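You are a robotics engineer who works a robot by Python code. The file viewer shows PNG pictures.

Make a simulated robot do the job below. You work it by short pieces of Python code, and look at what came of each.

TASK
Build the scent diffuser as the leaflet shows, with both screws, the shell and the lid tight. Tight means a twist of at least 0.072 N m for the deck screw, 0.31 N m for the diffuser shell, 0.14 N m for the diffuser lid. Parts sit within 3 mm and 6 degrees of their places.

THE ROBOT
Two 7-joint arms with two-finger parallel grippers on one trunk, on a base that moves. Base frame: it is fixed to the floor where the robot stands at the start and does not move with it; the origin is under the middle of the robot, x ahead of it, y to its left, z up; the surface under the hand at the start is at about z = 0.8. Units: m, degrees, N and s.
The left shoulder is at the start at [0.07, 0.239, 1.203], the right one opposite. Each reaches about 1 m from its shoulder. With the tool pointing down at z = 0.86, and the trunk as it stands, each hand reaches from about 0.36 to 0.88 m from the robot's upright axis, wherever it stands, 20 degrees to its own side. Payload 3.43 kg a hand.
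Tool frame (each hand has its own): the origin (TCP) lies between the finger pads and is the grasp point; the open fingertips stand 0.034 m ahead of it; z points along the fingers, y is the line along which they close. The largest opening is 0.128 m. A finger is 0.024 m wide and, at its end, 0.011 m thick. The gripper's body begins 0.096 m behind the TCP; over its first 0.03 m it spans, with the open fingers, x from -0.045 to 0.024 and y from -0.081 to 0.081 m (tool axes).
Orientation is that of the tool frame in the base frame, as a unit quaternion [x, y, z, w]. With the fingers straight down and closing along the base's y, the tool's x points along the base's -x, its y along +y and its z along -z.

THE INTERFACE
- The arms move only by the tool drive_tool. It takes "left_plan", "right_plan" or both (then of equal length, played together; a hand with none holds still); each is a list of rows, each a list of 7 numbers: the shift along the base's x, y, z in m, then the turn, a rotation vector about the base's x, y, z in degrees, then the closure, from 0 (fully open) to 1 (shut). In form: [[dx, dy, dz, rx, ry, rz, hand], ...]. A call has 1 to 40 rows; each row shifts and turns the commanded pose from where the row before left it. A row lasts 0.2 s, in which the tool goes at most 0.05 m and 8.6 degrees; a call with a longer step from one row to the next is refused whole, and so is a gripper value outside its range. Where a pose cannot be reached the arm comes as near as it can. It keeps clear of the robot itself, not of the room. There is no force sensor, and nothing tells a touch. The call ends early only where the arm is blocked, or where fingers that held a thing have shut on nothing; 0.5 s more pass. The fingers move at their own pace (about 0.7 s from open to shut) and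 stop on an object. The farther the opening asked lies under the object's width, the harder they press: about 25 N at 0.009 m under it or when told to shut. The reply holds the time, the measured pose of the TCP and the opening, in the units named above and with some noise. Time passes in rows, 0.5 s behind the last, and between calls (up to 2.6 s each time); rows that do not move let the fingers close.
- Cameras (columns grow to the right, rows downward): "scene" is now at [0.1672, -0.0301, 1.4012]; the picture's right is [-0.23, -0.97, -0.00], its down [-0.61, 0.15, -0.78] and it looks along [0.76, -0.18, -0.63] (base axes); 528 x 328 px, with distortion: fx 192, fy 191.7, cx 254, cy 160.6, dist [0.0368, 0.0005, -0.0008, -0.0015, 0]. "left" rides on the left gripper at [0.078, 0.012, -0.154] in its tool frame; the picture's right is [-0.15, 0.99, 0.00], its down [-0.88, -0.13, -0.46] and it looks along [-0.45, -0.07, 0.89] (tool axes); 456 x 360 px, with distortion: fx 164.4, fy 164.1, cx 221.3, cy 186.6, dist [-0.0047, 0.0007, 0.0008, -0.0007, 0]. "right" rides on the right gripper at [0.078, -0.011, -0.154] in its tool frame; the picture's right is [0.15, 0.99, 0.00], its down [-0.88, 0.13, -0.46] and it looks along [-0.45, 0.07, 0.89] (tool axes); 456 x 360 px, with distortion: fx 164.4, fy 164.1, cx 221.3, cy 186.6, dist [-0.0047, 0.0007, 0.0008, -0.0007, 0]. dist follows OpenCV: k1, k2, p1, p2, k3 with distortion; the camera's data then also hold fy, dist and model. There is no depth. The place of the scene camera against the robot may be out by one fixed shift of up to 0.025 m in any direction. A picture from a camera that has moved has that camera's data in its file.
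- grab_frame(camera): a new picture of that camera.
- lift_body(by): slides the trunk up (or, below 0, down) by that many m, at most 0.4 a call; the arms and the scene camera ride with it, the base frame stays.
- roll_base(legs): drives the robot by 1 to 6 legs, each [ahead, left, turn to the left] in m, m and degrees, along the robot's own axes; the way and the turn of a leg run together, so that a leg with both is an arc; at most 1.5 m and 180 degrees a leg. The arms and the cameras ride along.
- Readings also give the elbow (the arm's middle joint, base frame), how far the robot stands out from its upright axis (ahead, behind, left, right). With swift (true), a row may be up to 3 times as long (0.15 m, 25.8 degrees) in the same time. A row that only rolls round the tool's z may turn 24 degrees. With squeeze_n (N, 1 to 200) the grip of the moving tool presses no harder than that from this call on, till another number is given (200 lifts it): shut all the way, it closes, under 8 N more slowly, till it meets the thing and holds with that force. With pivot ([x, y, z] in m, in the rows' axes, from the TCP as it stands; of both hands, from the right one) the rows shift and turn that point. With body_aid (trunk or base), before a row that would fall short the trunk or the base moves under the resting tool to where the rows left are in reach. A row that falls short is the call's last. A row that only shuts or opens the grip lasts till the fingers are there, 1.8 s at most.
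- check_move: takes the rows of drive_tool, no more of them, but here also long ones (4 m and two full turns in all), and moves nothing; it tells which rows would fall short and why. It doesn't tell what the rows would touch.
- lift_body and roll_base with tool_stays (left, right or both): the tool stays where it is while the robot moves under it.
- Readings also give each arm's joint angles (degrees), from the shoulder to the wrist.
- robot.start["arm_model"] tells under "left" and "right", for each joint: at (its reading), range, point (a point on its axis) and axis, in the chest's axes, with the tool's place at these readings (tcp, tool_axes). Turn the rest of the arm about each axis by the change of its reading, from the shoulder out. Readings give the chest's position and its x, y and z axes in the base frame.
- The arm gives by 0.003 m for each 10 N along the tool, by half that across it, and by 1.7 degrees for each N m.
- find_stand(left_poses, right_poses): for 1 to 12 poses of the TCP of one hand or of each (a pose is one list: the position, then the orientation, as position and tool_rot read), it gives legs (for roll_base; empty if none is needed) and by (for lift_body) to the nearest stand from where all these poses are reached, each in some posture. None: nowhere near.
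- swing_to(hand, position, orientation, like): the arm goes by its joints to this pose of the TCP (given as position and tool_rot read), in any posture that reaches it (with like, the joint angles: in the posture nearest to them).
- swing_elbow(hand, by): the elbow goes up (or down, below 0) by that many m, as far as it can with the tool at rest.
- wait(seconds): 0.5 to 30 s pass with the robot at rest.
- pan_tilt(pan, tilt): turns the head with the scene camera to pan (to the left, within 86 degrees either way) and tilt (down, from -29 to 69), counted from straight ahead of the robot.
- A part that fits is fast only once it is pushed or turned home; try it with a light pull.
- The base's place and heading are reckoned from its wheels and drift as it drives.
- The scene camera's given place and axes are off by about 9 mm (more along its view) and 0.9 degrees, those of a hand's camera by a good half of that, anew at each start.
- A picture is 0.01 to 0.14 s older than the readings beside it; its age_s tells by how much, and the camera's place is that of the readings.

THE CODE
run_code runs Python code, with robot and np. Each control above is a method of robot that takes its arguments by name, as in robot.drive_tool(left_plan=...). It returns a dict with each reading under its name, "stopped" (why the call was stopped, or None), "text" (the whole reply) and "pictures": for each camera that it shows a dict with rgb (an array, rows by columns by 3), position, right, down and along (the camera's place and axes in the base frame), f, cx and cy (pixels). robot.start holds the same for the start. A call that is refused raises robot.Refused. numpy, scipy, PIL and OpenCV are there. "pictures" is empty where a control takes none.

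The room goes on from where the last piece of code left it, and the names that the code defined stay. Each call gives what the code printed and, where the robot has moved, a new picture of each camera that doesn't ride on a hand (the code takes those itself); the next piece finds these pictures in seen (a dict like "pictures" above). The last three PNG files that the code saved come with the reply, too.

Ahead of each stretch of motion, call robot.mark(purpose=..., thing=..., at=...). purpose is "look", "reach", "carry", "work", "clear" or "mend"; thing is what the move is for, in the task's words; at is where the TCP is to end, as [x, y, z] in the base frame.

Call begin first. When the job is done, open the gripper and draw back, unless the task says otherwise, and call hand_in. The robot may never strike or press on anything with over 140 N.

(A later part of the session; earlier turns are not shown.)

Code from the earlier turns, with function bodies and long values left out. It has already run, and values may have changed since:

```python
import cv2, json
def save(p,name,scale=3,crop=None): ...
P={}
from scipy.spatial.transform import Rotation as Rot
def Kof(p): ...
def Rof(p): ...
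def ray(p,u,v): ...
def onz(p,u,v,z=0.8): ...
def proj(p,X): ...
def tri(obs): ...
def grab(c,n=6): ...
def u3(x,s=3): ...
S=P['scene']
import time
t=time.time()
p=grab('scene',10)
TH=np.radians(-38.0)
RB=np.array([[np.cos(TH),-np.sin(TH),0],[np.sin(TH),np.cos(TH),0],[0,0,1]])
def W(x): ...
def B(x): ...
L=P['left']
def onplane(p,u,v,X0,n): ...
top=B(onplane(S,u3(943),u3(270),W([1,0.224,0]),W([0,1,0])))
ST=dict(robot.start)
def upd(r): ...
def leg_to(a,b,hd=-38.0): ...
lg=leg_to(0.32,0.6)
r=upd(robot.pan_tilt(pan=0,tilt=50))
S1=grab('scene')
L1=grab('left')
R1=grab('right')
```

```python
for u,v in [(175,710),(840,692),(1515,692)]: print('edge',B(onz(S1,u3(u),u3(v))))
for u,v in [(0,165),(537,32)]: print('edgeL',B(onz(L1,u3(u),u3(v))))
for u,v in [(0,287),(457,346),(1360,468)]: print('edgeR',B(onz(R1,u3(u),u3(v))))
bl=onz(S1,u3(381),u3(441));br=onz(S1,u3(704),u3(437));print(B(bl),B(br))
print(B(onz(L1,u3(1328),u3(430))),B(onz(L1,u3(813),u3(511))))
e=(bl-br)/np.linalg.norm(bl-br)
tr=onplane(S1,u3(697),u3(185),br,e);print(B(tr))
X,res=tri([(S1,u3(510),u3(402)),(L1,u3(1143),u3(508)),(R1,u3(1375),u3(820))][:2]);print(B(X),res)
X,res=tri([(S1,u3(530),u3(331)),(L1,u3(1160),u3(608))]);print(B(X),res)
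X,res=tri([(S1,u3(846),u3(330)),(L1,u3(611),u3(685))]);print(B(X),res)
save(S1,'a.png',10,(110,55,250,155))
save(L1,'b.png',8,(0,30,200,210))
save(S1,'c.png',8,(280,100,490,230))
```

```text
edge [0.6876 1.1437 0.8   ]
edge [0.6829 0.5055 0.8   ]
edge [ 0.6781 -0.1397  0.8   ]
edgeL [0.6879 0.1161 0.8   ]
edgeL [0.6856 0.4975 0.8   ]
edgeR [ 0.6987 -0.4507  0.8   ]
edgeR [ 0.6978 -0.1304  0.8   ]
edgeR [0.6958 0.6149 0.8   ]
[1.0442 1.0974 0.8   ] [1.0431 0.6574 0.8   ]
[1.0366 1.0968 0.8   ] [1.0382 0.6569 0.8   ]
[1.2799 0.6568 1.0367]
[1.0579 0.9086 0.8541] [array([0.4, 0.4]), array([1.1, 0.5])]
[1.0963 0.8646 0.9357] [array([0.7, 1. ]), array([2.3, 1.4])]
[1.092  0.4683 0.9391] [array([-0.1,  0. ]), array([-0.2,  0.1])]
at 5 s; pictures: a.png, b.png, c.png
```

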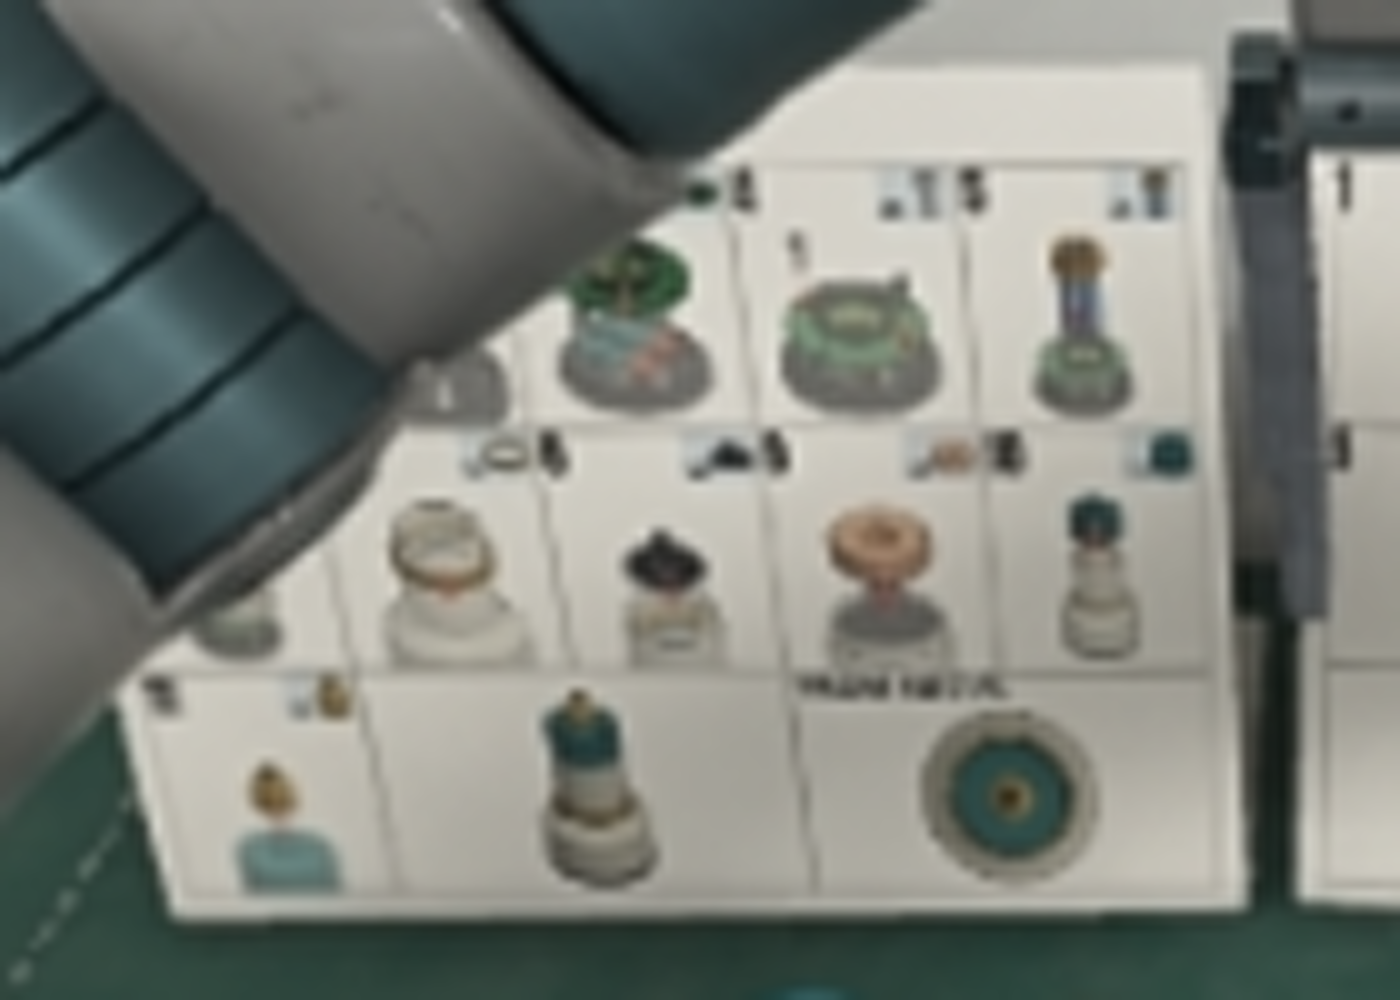

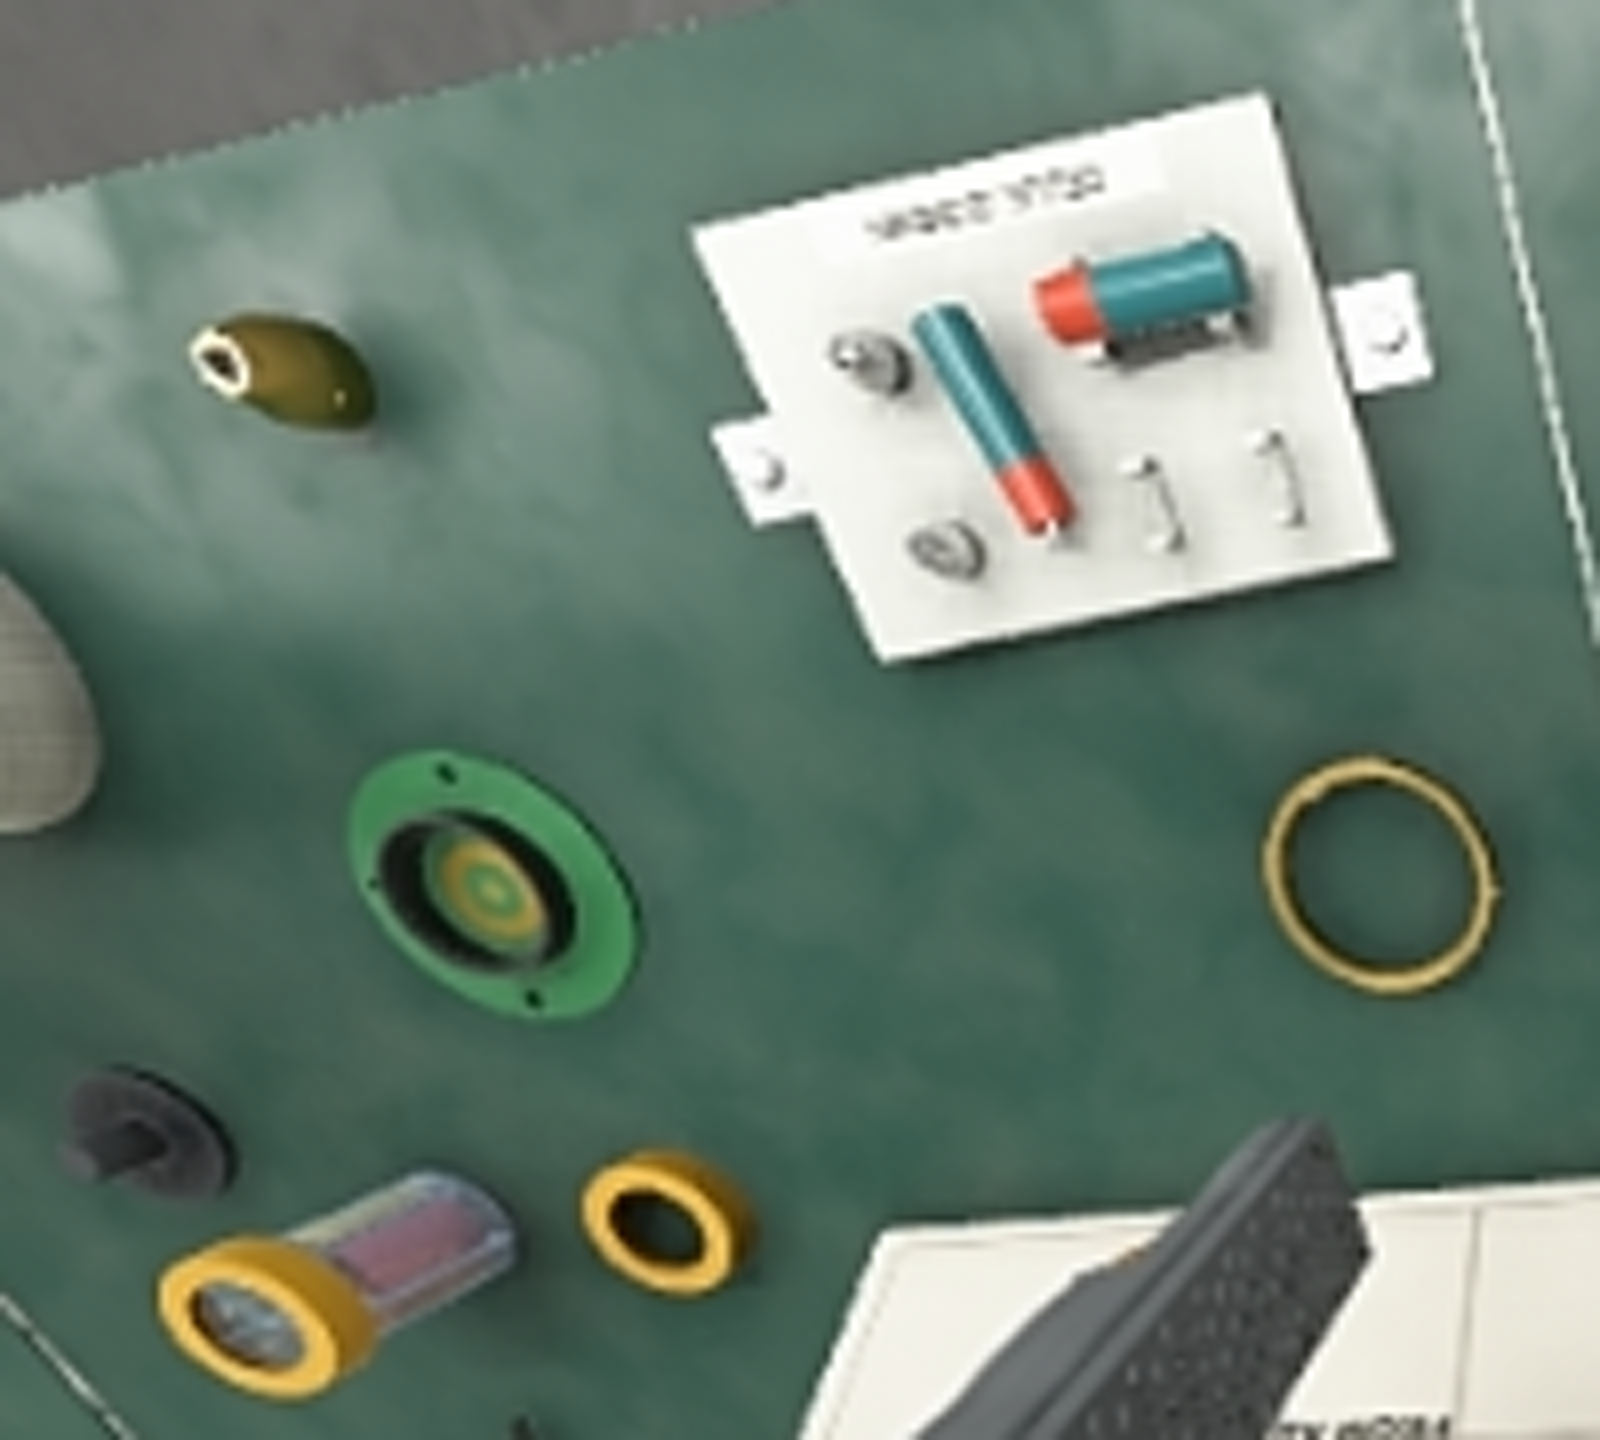

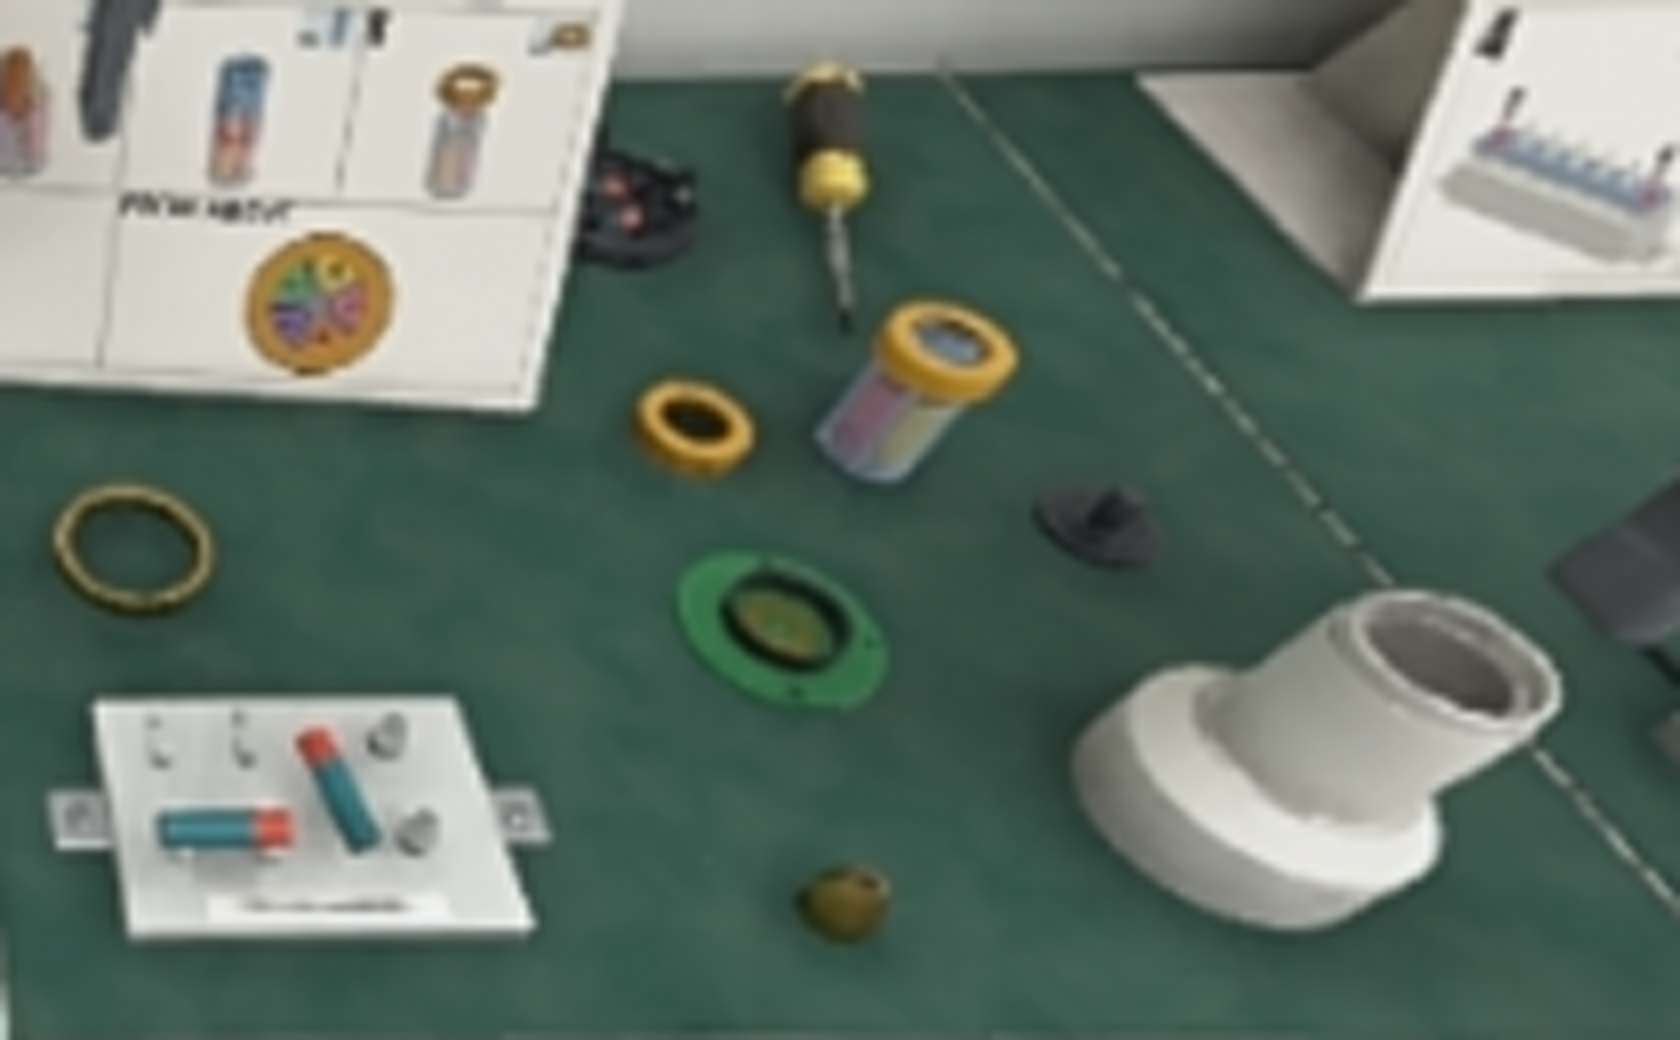

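```python
lib=r'''
from scipy.spatial.transform import Slerp
from scipy.optimize import least_squares
AM=robot.start['arm_model']
def fk_chest(h,q):
    m=AM[h]; R=np.eye(3); t=np.zeros(3); pts=[]
    for i in range(7):
        ax=np.array(m['axis'][i]);ax=ax/np.linalg.norm(ax);p=np.array(m['point'][i])
        pts.append(R@p+t)
        Ri=Rot.from_rotvec(ax*np.radians(q[i]-m['at'][i])).as_matrix()
        t=t+R@(p-Ri@p); R=R@Ri
    return R@np.array(m['tcp'])+t, R@np.array(m['tool_axes']).T, np.array(pts)
def chest():
    return B(ST['chest position']), RB.T@np.array(ST['chest axes']).T
def fk(h,q,ch=None):
    c,Rc=ch or chest(); p,R,pts=fk_chest(h,q); return Rc@p+c,Rc@R,pts@Rc.T+c
def ik(h,p,R,q0=None,ch=None,w=2e-5):
    q0=np.array(ST[h+'_joint angles'] if q0 is None else q0,float); rg=np.array(AM[h]['range'])
    def f(q):
        pp,RR,_=fk(h,q,ch); return np.r_[pp-p,0.3*Rot.from_matrix(RR@R.T).as_rotvec(),w*(q-q0)]
    s=least_squares(f,np.clip(q0,rg[:,0]+1,rg[:,1]-1),bounds=(rg[:,0],rg[:,1]))
    return s.x,np.linalg.norm(s.fun[:6])
def pose(h):
    return B(ST[h+'_position']), RB.T@Rot.from_quat(ST[h+'_tool_rot']).as_matrix()
DOWN=np.diag([-1.,1,-1])
def Rz(d): return Rot.from_euler('z',d,degrees=True).as_matrix()
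def Ry(d): return Rot.from_euler('y',d,degrees=True).as_matrix()
def Rx(d): return Rot.from_euler('x',d,degrees=True).as_matrix()
def ori(yaw=0,pitch=0,roll=0):
    # pitch>0: fingers swing away from the camera side
    return Rz(yaw)@Ry(-pitch)@Rx(roll)@DOWN
def ypr(R):
    e=Rot.from_matrix(R@DOWN).as_euler('ZYX',degrees=True); return np.array([e[0],-e[1],e[2]])
def clo(w): return float(np.clip(1-w/0.128,0,1))
def show(hs=('left','right')):
    for h in ([hs] if isinstance(hs,str) else hs):
        p,R=pose(h); cp,cR,cw=CMD[h]
        print(h,'t',ST['t'],'p',p,'ypr',np.round(ypr(R),2),'w',ST[h+'_width'],'| meas-cmd mm',np.round((p-cp)*1000,1),'deg',np.round(Rot.from_matrix(R@cR.T).as_rotvec(degrees=True),2),'q',ST[h+'_joint angles'])
def path(start,wps,v=0.04,wv=8.0,rv=20.,blend=0.03,ease=True):
    # start,wps: (p,R,w); None keeps the value. returns list of (p,R,w)
    ks=[start]
    for wp in wps:
        l=ks[-1]; wp=list(wp)+[None]*(3-len(wp))
        ks.append((l[0] if wp[0] is None else np.array(wp[0],float), l[1] if wp[1] is None else wp[1], l[2] if wp[2] is None else wp[2]))
    n=len(ks)-1; M=200; s=np.linspace(0,n,n*M+1)
    Pk=np.array([k[0] for k in ks]); Pp=np.stack([np.interp(s,range(n+1),Pk[:,i]) for i in range(3)],1)
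    Ww=np.interp(s,range(n+1),[k[2] for k in ks]); sl=Slerp(range(n+1),Rot.from_matrix([k[1] for k in ks])); Rr=sl(s)
    for i in range(1,n):
        l0=np.linalg.norm(Pk[i]-Pk[i-1]);l1=np.linalg.norm(Pk[i+1]-Pk[i]); d=min(blend,0.45*l0,0.45*l1)
        if d<1e-3: continue
        i0=i*M-max(1,int(M*d/l0));i1=i*M+max(1,int(M*d/l1)); A=Pp[i0].copy();C=Pp[i1].copy()
        t=np.r_[np.linspace(0,.5,i*M-i0+1),np.linspace(.5,1,i1-i*M+1)[1:]][:,None]
        Pp[i0:i1+1]=(1-t)**2*A+2*t*(1-t)*Pk[i]+t**2*C
    dp=np.linalg.norm(np.diff(Pp,axis=0),axis=1); rvv=(Rr[:-1].inv()*Rr[1:]).as_rotvec(degrees=True); dr=np.linalg.norm(rvv,axis=1)
    roll=dp.sum()<1e-6 and np.abs(rvv[:,:2]).sum()<1e-3
    c=np.r_[0,np.cumsum(np.maximum(np.maximum(dp/v,dr/(rv if roll else wv)),np.abs(np.diff(Ww))/0.04)+1e-9)]
    T=c[-1]
    if ease and T>1.5:
        N=int(np.ceil(T+1.1)); st=np.ones(N); st[0]=.55; st[-1]=.35
    else:
        N=max(1,int(np.ceil(T-1e-4))); st=np.ones(N)
    cs=np.cumsum(st)/st.sum()*T; ss=np.clip(np.interp(cs,c,s),0,n); ss[-1]=n
    return [(np.array([np.interp(x,s,Pp[:,i]) for i in range(3)]),sl(x).as_matrix(),float(np.interp(x,s,Ww))) for x in ss]
def rows_of(start,pts):
    out=[];l=start
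    for k in pts:
        out.append([float(x) for x in np.r_[W(k[0]-l[0]),W(Rot.from_matrix(k[1]@l[1].T).as_rotvec(degrees=True)),clo(k[2])]]); l=k
    return out
def run(pl,check=False,quiet=False,**kw):
    N=max(len(v) for v in pl.values())
    pl={h:v+[v[-1]]*(N-len(v)) for h,v in pl.items()}
    if check:
        st=int(np.ceil(N/40))
        r=robot.check_move(**{h+'_plan':rows_of(CMD[h],v[::-1][::st][::-1]) for h,v in pl.items()}); print(N,'rows;',r['text']); return r
    for i in range(0,N,40):
        r=upd(robot.drive_tool(**{h+'_plan':rows_of(CMD[h],v[i:i+40]) for h,v in pl.items()},**kw))
        for h,v in pl.items(): CMD[h]=v[i:i+40][-1]
        LOG.append((dict(CMD),{k:x for k,x in r.items() if k!='pictures'}))
        if r['stopped']:
            print(r['text']); show(list(pl))
            for h in pl: CMD[h]=(*pose(h),CMD[h][2])
            raise RuntimeError('stopped: '+str(r['stopped']))
    if not quiet: show(list(pl))
    return r
def go(h,wps,check=False,quiet=False,v=0.04,wv=8.0,rv=20.,blend=0.03,ease=True,hold=0,**kw):
    p=path(CMD[h],wps,v,wv,rv,blend,ease); p=p+[p[-1]]*hold
    return run({h:p},check,quiet,**kw)
def go2(l,r,check=False,v=0.04,wv=8.0,blend=0.03,**kw):
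    return run({'left':path(CMD['left'],l,v,wv,blend=blend),'right':path(CMD['right'],r,v,wv,blend=blend)},check,**kw)
def mark(purpose,thing,at): robot.mark(purpose=purpose,thing=thing,at=[float(x) for x in W(at)])
def rect(p,O,ex,ey,w,h,res,interp=cv2.INTER_CUBIC):
    # O bench point at picture centre; ex right, ey down
    nx,ny=int(round(w/res)),int(round(h/res)); xs=(np.arange(nx)-nx/2)*res; ys=(np.arange(ny)-ny/2)*res
    X=np.array(O)+xs[None,:,None]*np.array(ex)+ys[:,None,None]*np.array(ey)
    uv=pj(p,X.reshape(-1,3)).reshape(ny,nx,2).astype(np.float32)
    return cv2.remap(p['rgb'],uv[...,0],uv[...,1],interp)
def pj(p,X):
    Xc=(W(np.atleast_2d(X))-p['position'])@Rof(p).T; z=np.maximum(Xc[:,2],1e-4); x=Xc[:,0]/z;y=Xc[:,1]/z
    k1,k2,p1,p2,k3=p['dist']; r2=x*x+y*y; s=1+k1*r2+k2*r2*r2
    return np.stack([p['f']*(x*s+2*p1*x*y+p2*(r2+2*x*x))+p['cx'],p['fy']*(y*s+p1*(r2+2*y*y)+2*p2*x*y)+p['cy']],1)
'''
open('lib.py','w').write(lib);exec(lib)
LOG=[]
CMD={h:(*pose(h),0.128) for h in ['left','right']}
show()
for h in CMD: print(fk(h,ST[h+'_joint angles'])[0])
up=np.array([np.sin(np.radians(21)),0,np.cos(np.radians(21))]); nrm=np.array([-up[2],0,up[0]])
for v in [185,214,293,366]: print(B(onplane(S1,u3(690),u3(v),W([1.04,0.8,0.8]),W(nrm))))
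foot=np.array([1.04,0.96,0.8])+up*0.25
Rl=ori(0,69); cam=foot+nrm*0.215; tcp=cam-Rl@[0.078,0.012,-0.154]; print(cam,tcp)
print(ik('left',tcp,Rl))
go('left',[([0.97,0.8,1.13],ori(0,40)),(tcp,Rl)],check=True)
```

```text
left t 5.4 p [0.9295 0.537  1.0681] ypr [-1.15 -0.15  0.07] w 0.1279 | meas-cmd mm [0. 0. 0.] deg [0. 0. 0.] q [83.8, 5.3, -63.9, 84.3, 80.5, -114.6, 75.5]
right t 5.4 p [0.7342 0.0286 1.0463] ypr [-1.15 -0.15  0.07] w 0.1278 | meas-cmd mm [0. 0. 0.] deg [0. 0. 0.] q [1.4, 102.2, 1.0, 114.0, 102.1, -87.2, 23.7]
[0.9261 0.5406 1.0699]
[0.7307 0.0327 1.0497]
[1.1518 0.6533 1.0914]
[1.1414 0.6556 1.0642]
[1.1103 0.6622 0.9831]
[1.0774 0.6691 0.8975]
[0.9289 0.96   1.1104] [1.1006 0.948  1.1281]
(array([ 68.4796,  57.6473, -58.9289, 109.7728,  29.0342, -60.6252,  56.8982]), np.float64(1.164222750889005e-05))
13 rows; every row is in reach
at 5 s; pictures: scene
```

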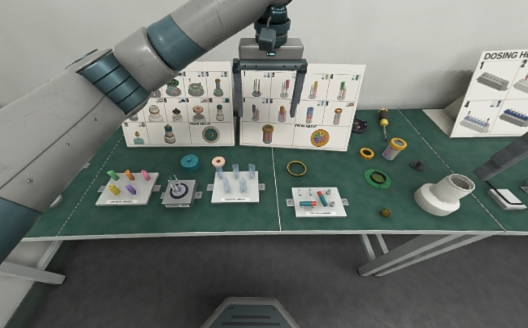

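```python
cam=foot+nrm*0.222; tcp=cam-Rl@[0.078,0.012,-0.154]
mark('look','leaflet',tcp)
r=go('left',[([0.97,0.8,1.13],ori(0,40)),(tcp,Rl)])
print(r['pictures'].keys())
L2=grab('left',8);S2=grab('scene',8)
save(rect(L2,np.array([1.04,0.92,0.8])+up*0.23,[0,-1,0],-up,0.38,0.19,0.0002),'a.png',1)
save(S2,'b.png',10,(95,55,250,155))
save(S2,'c.png',3)
```

```text
left t 9.0 p [1.0951 0.948  1.1326] ypr [-0.48 68.92  0.35] w 0.1279 | meas-cmd mm [ 1.1 -0.   2. ] deg [ 0.13  0.08 -0.14] q [80.4, 61.2, -74.8, 111.2, 29.4, -57.2, 64.9]
dict_keys([])
at 9 s; pictures: scene, a.png, b.png, c.png
```

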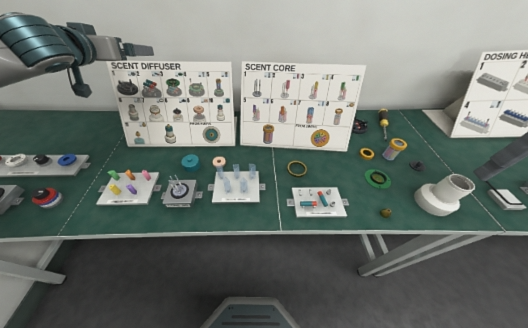

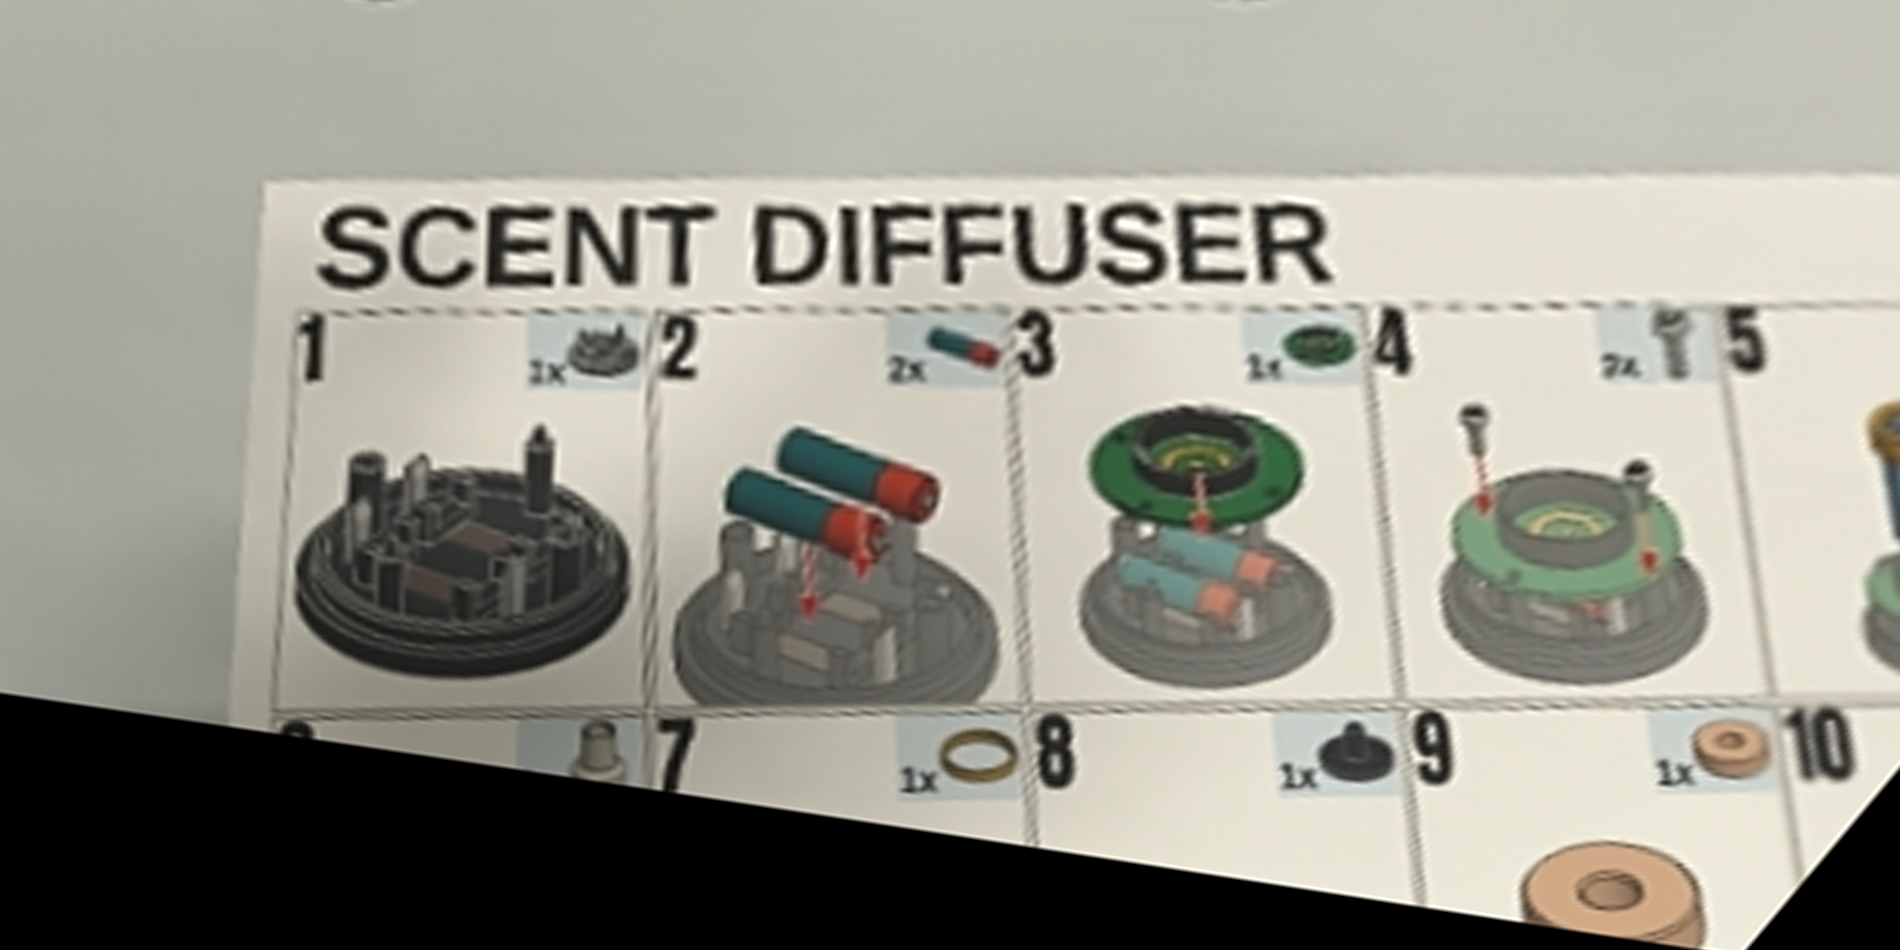

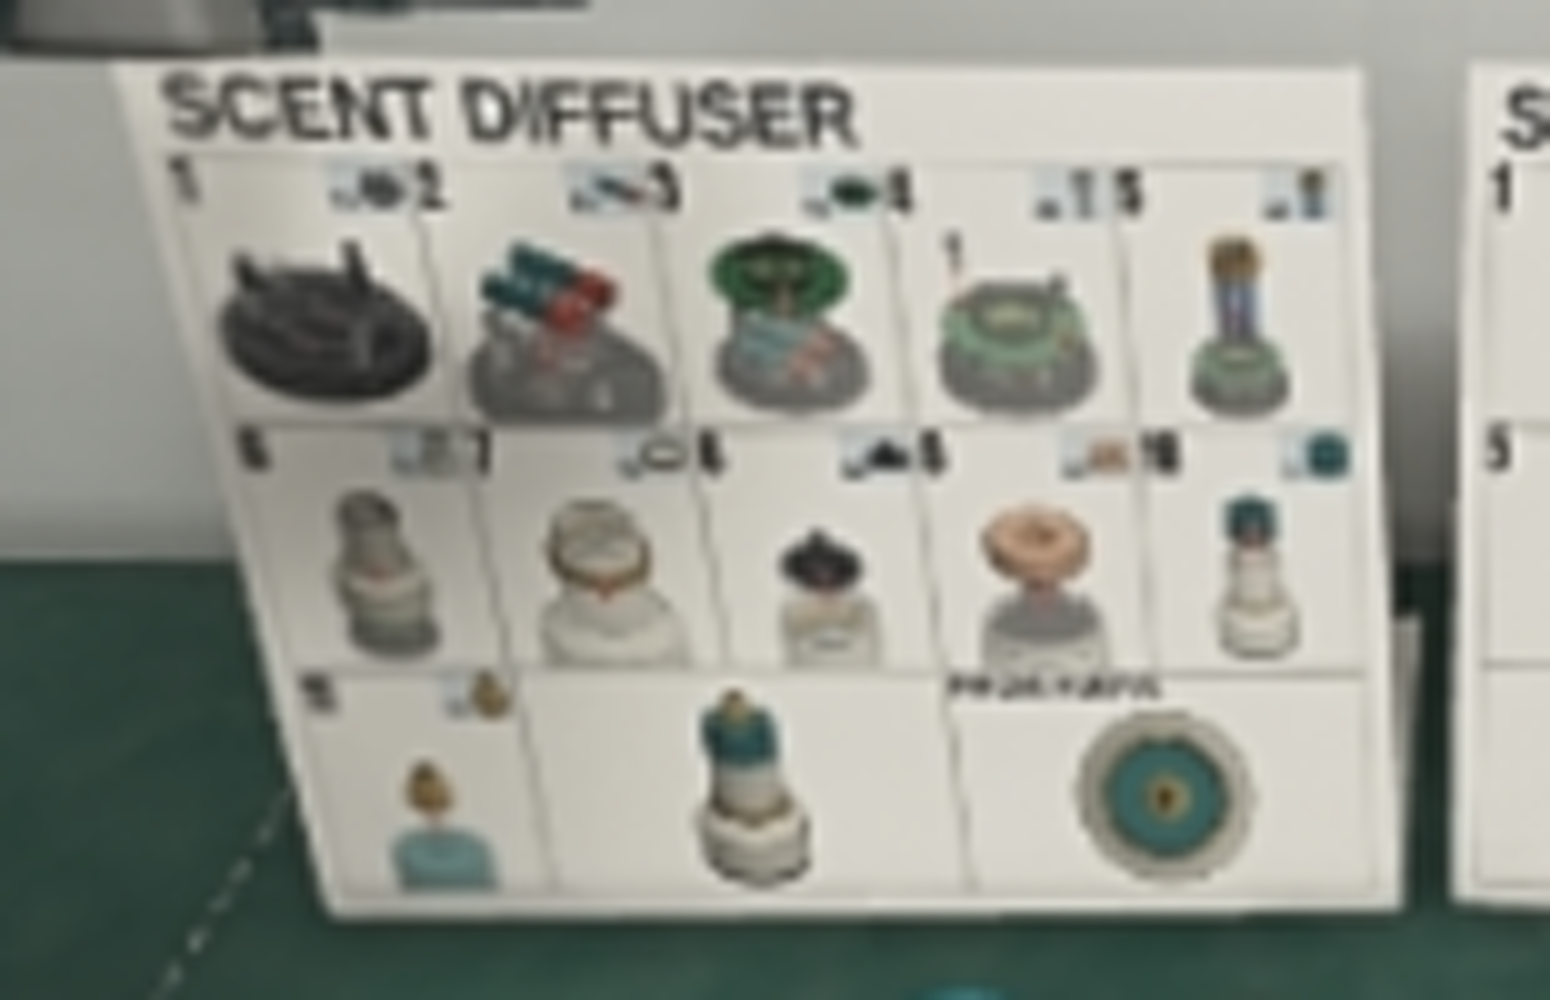

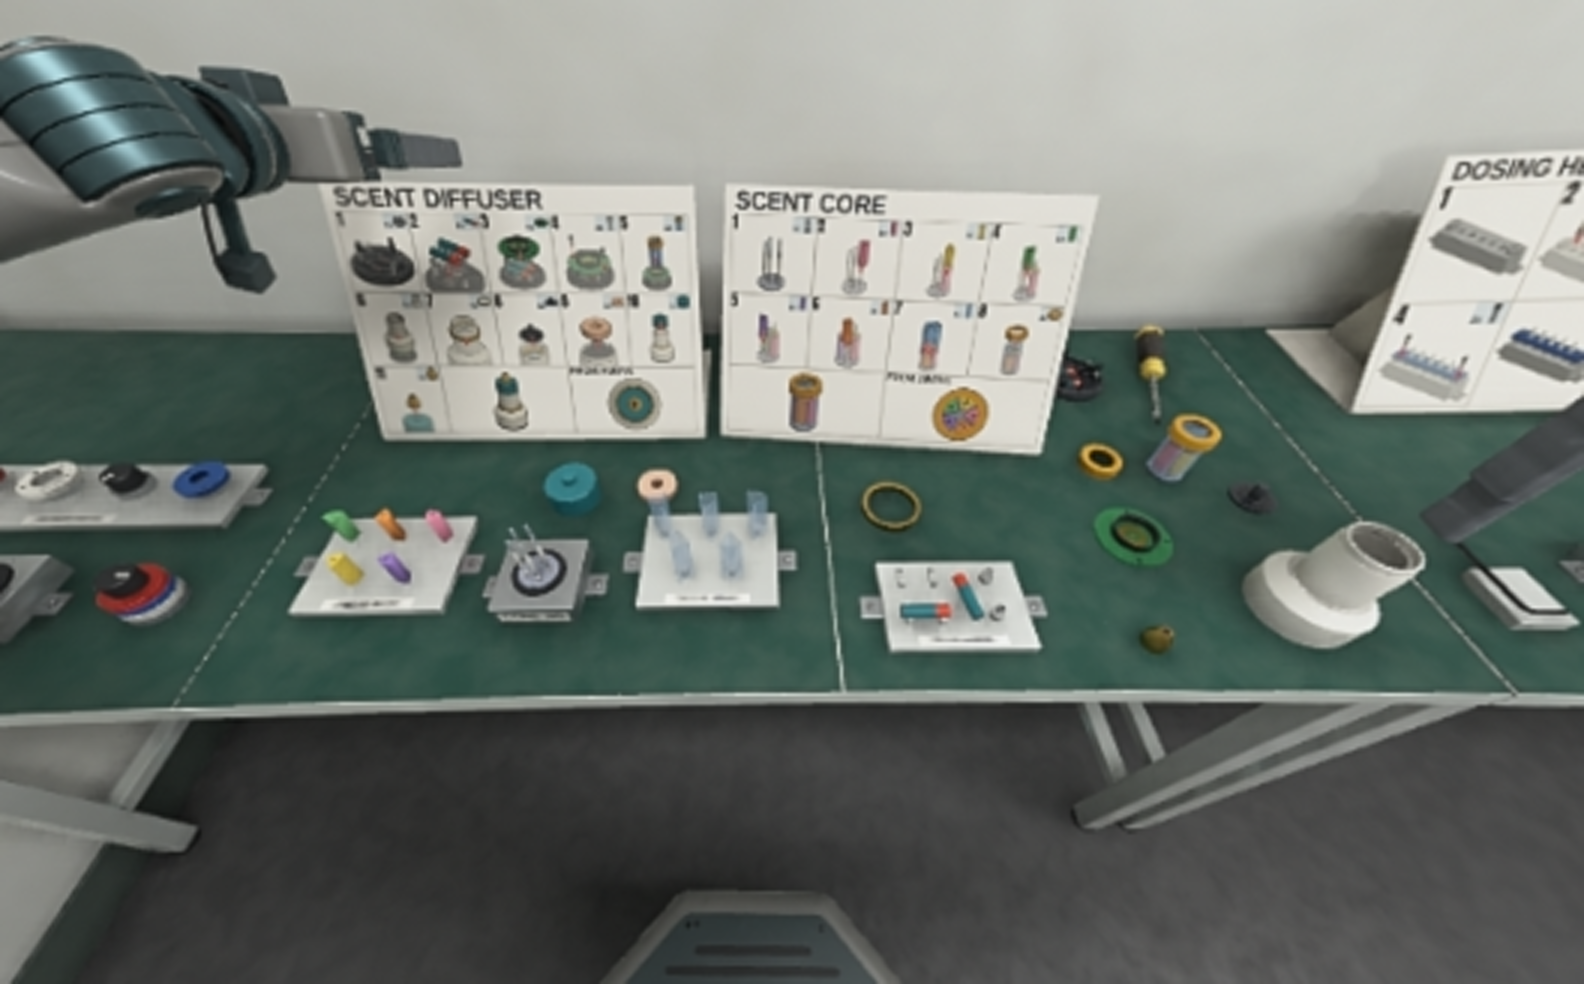

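```python
def gam(im,g=0.6): return (255*(im/255.)**g).astype(np.uint8)
L2=grab('left',20)
save(gam(rect(L2,np.array([1.04,0.98,0.8])+up*0.215,[0,-1,0],-up,0.15,0.065,0.00008,cv2.INTER_LANCZOS4),0.7),'a.png',1)
save(gam(rect(L2,np.array([1.04,0.833,0.8])+up*0.215,[0,-1,0],-up,0.15,0.065,0.00008,cv2.INTER_LANCZOS4),0.8),'b.png',1)
save(L2['rgb'][::-1,::-1].copy(),'c.png',4,(0,100,456,360))
```

```text
at 9 s; pictures: a.png, b.png, c.png
```

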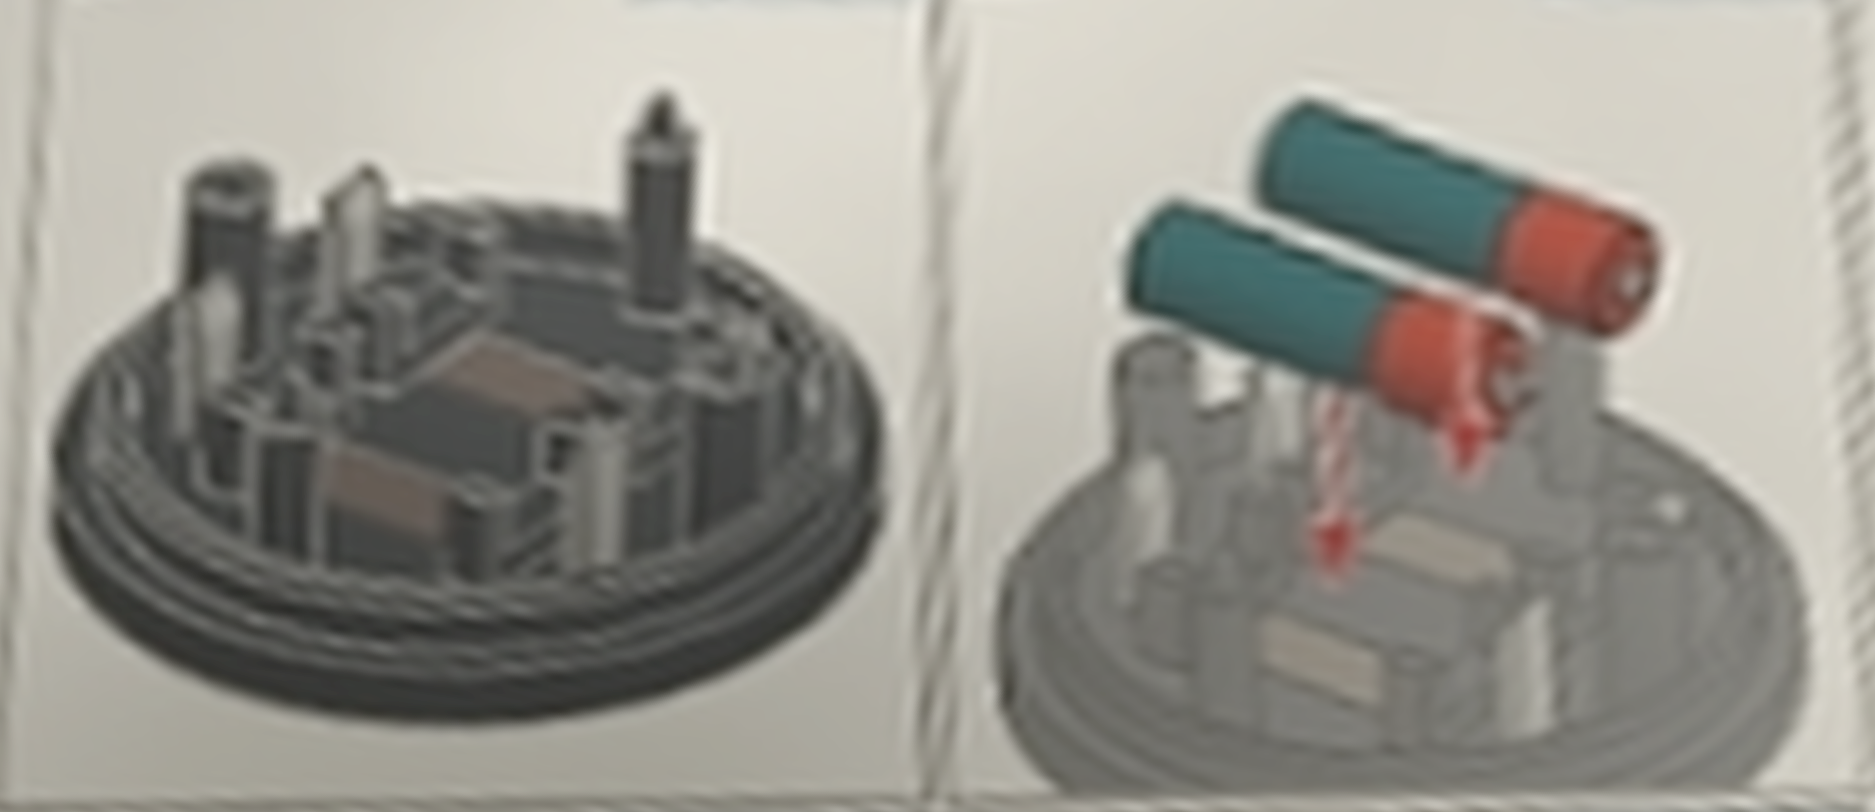

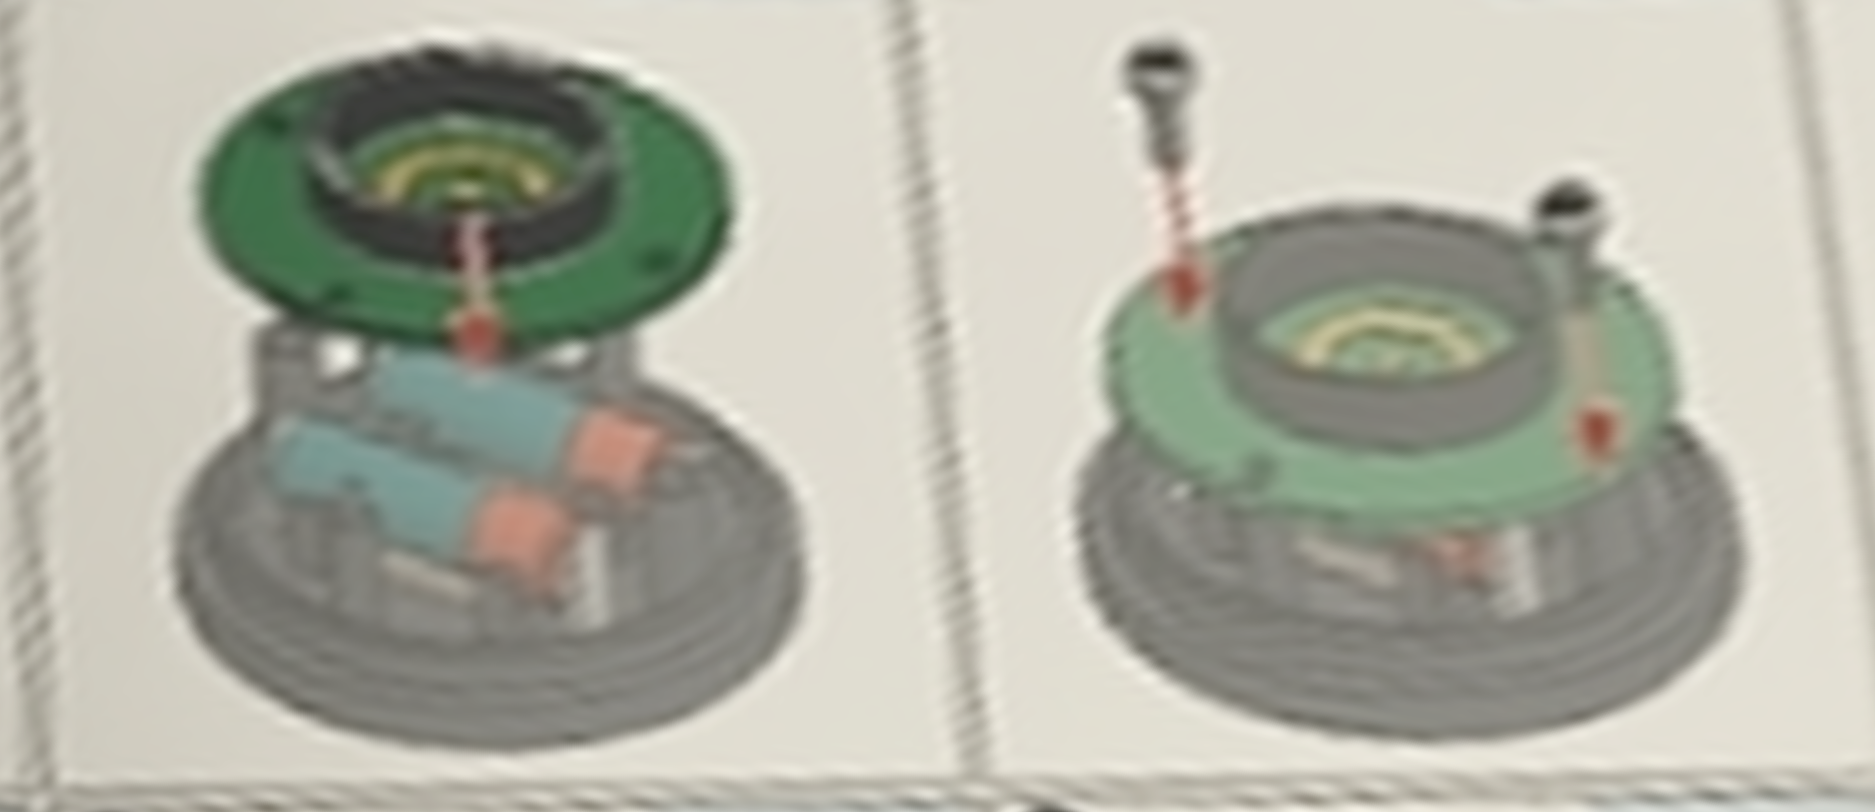

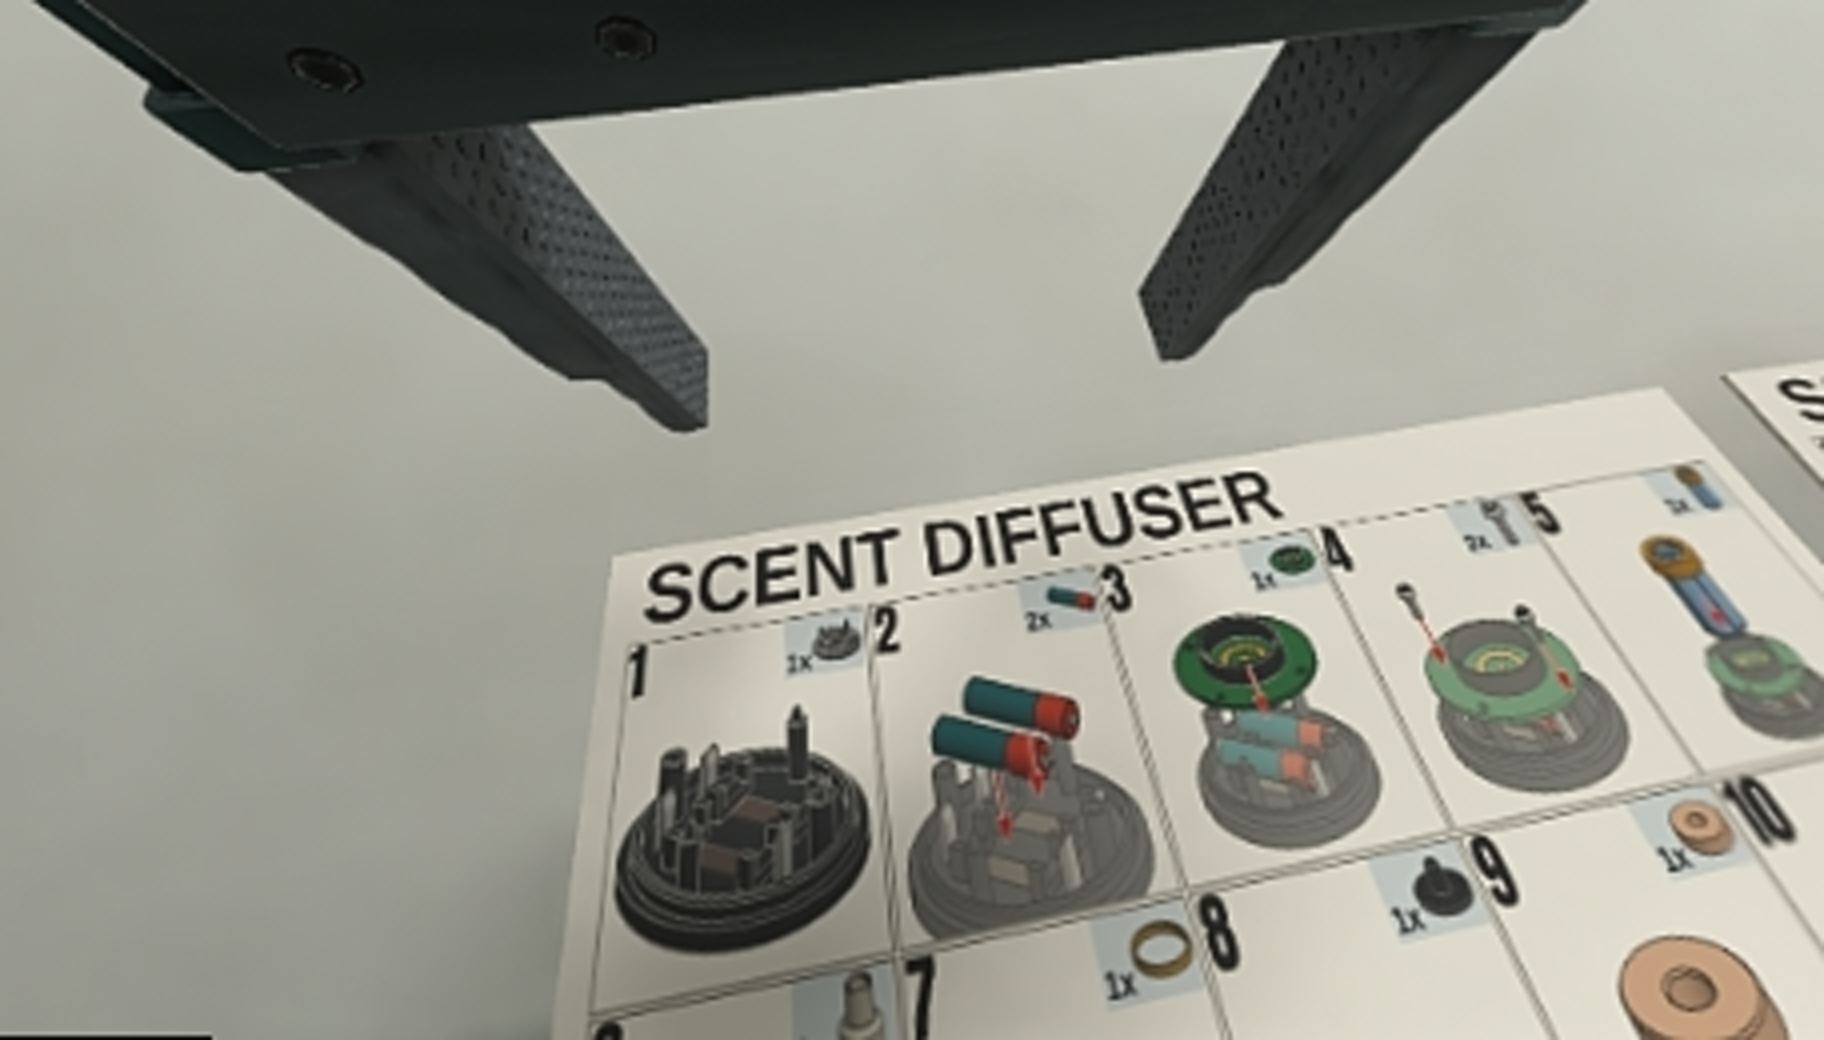

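```python
print(B(onz(S2,u3(1085),u3(820),0)))
t=[0.96,0.86,1.01]
mark('look','leaflet',t)
r=go('left',[([1.02,0.92,1.10],ori(0,52)),(t,ori(0,35))])
L3=grab('left',10);S3=grab('scene',6)
up=np.array([np.sin(np.radians(20)),0,np.cos(np.radians(20))])
save(rect(L3,np.array([1.035,0.877,0.8])+up*0.11,[0,-1,0],-up,0.46,0.24,0.00025),'a.png',1)
save(L3['rgb'][::-1,::-1].copy(),'c.png',4,(0,100,456,360))
```

```text
[ 0.7007 -0.0823  0.    ]
left t 10.8 p [0.9583 0.859  1.0121] ypr [ 0.07 35.07 -0.01] w 0.1279 | meas-cmd mm [-1.7 -1.   2.1] deg [-0.01 -0.07  0.06] q [82.8, 55.6, -79.4, 123.7, 56.4, -83.1, 69.1]
at 11 s; pictures: scene, a.png, c.png
```

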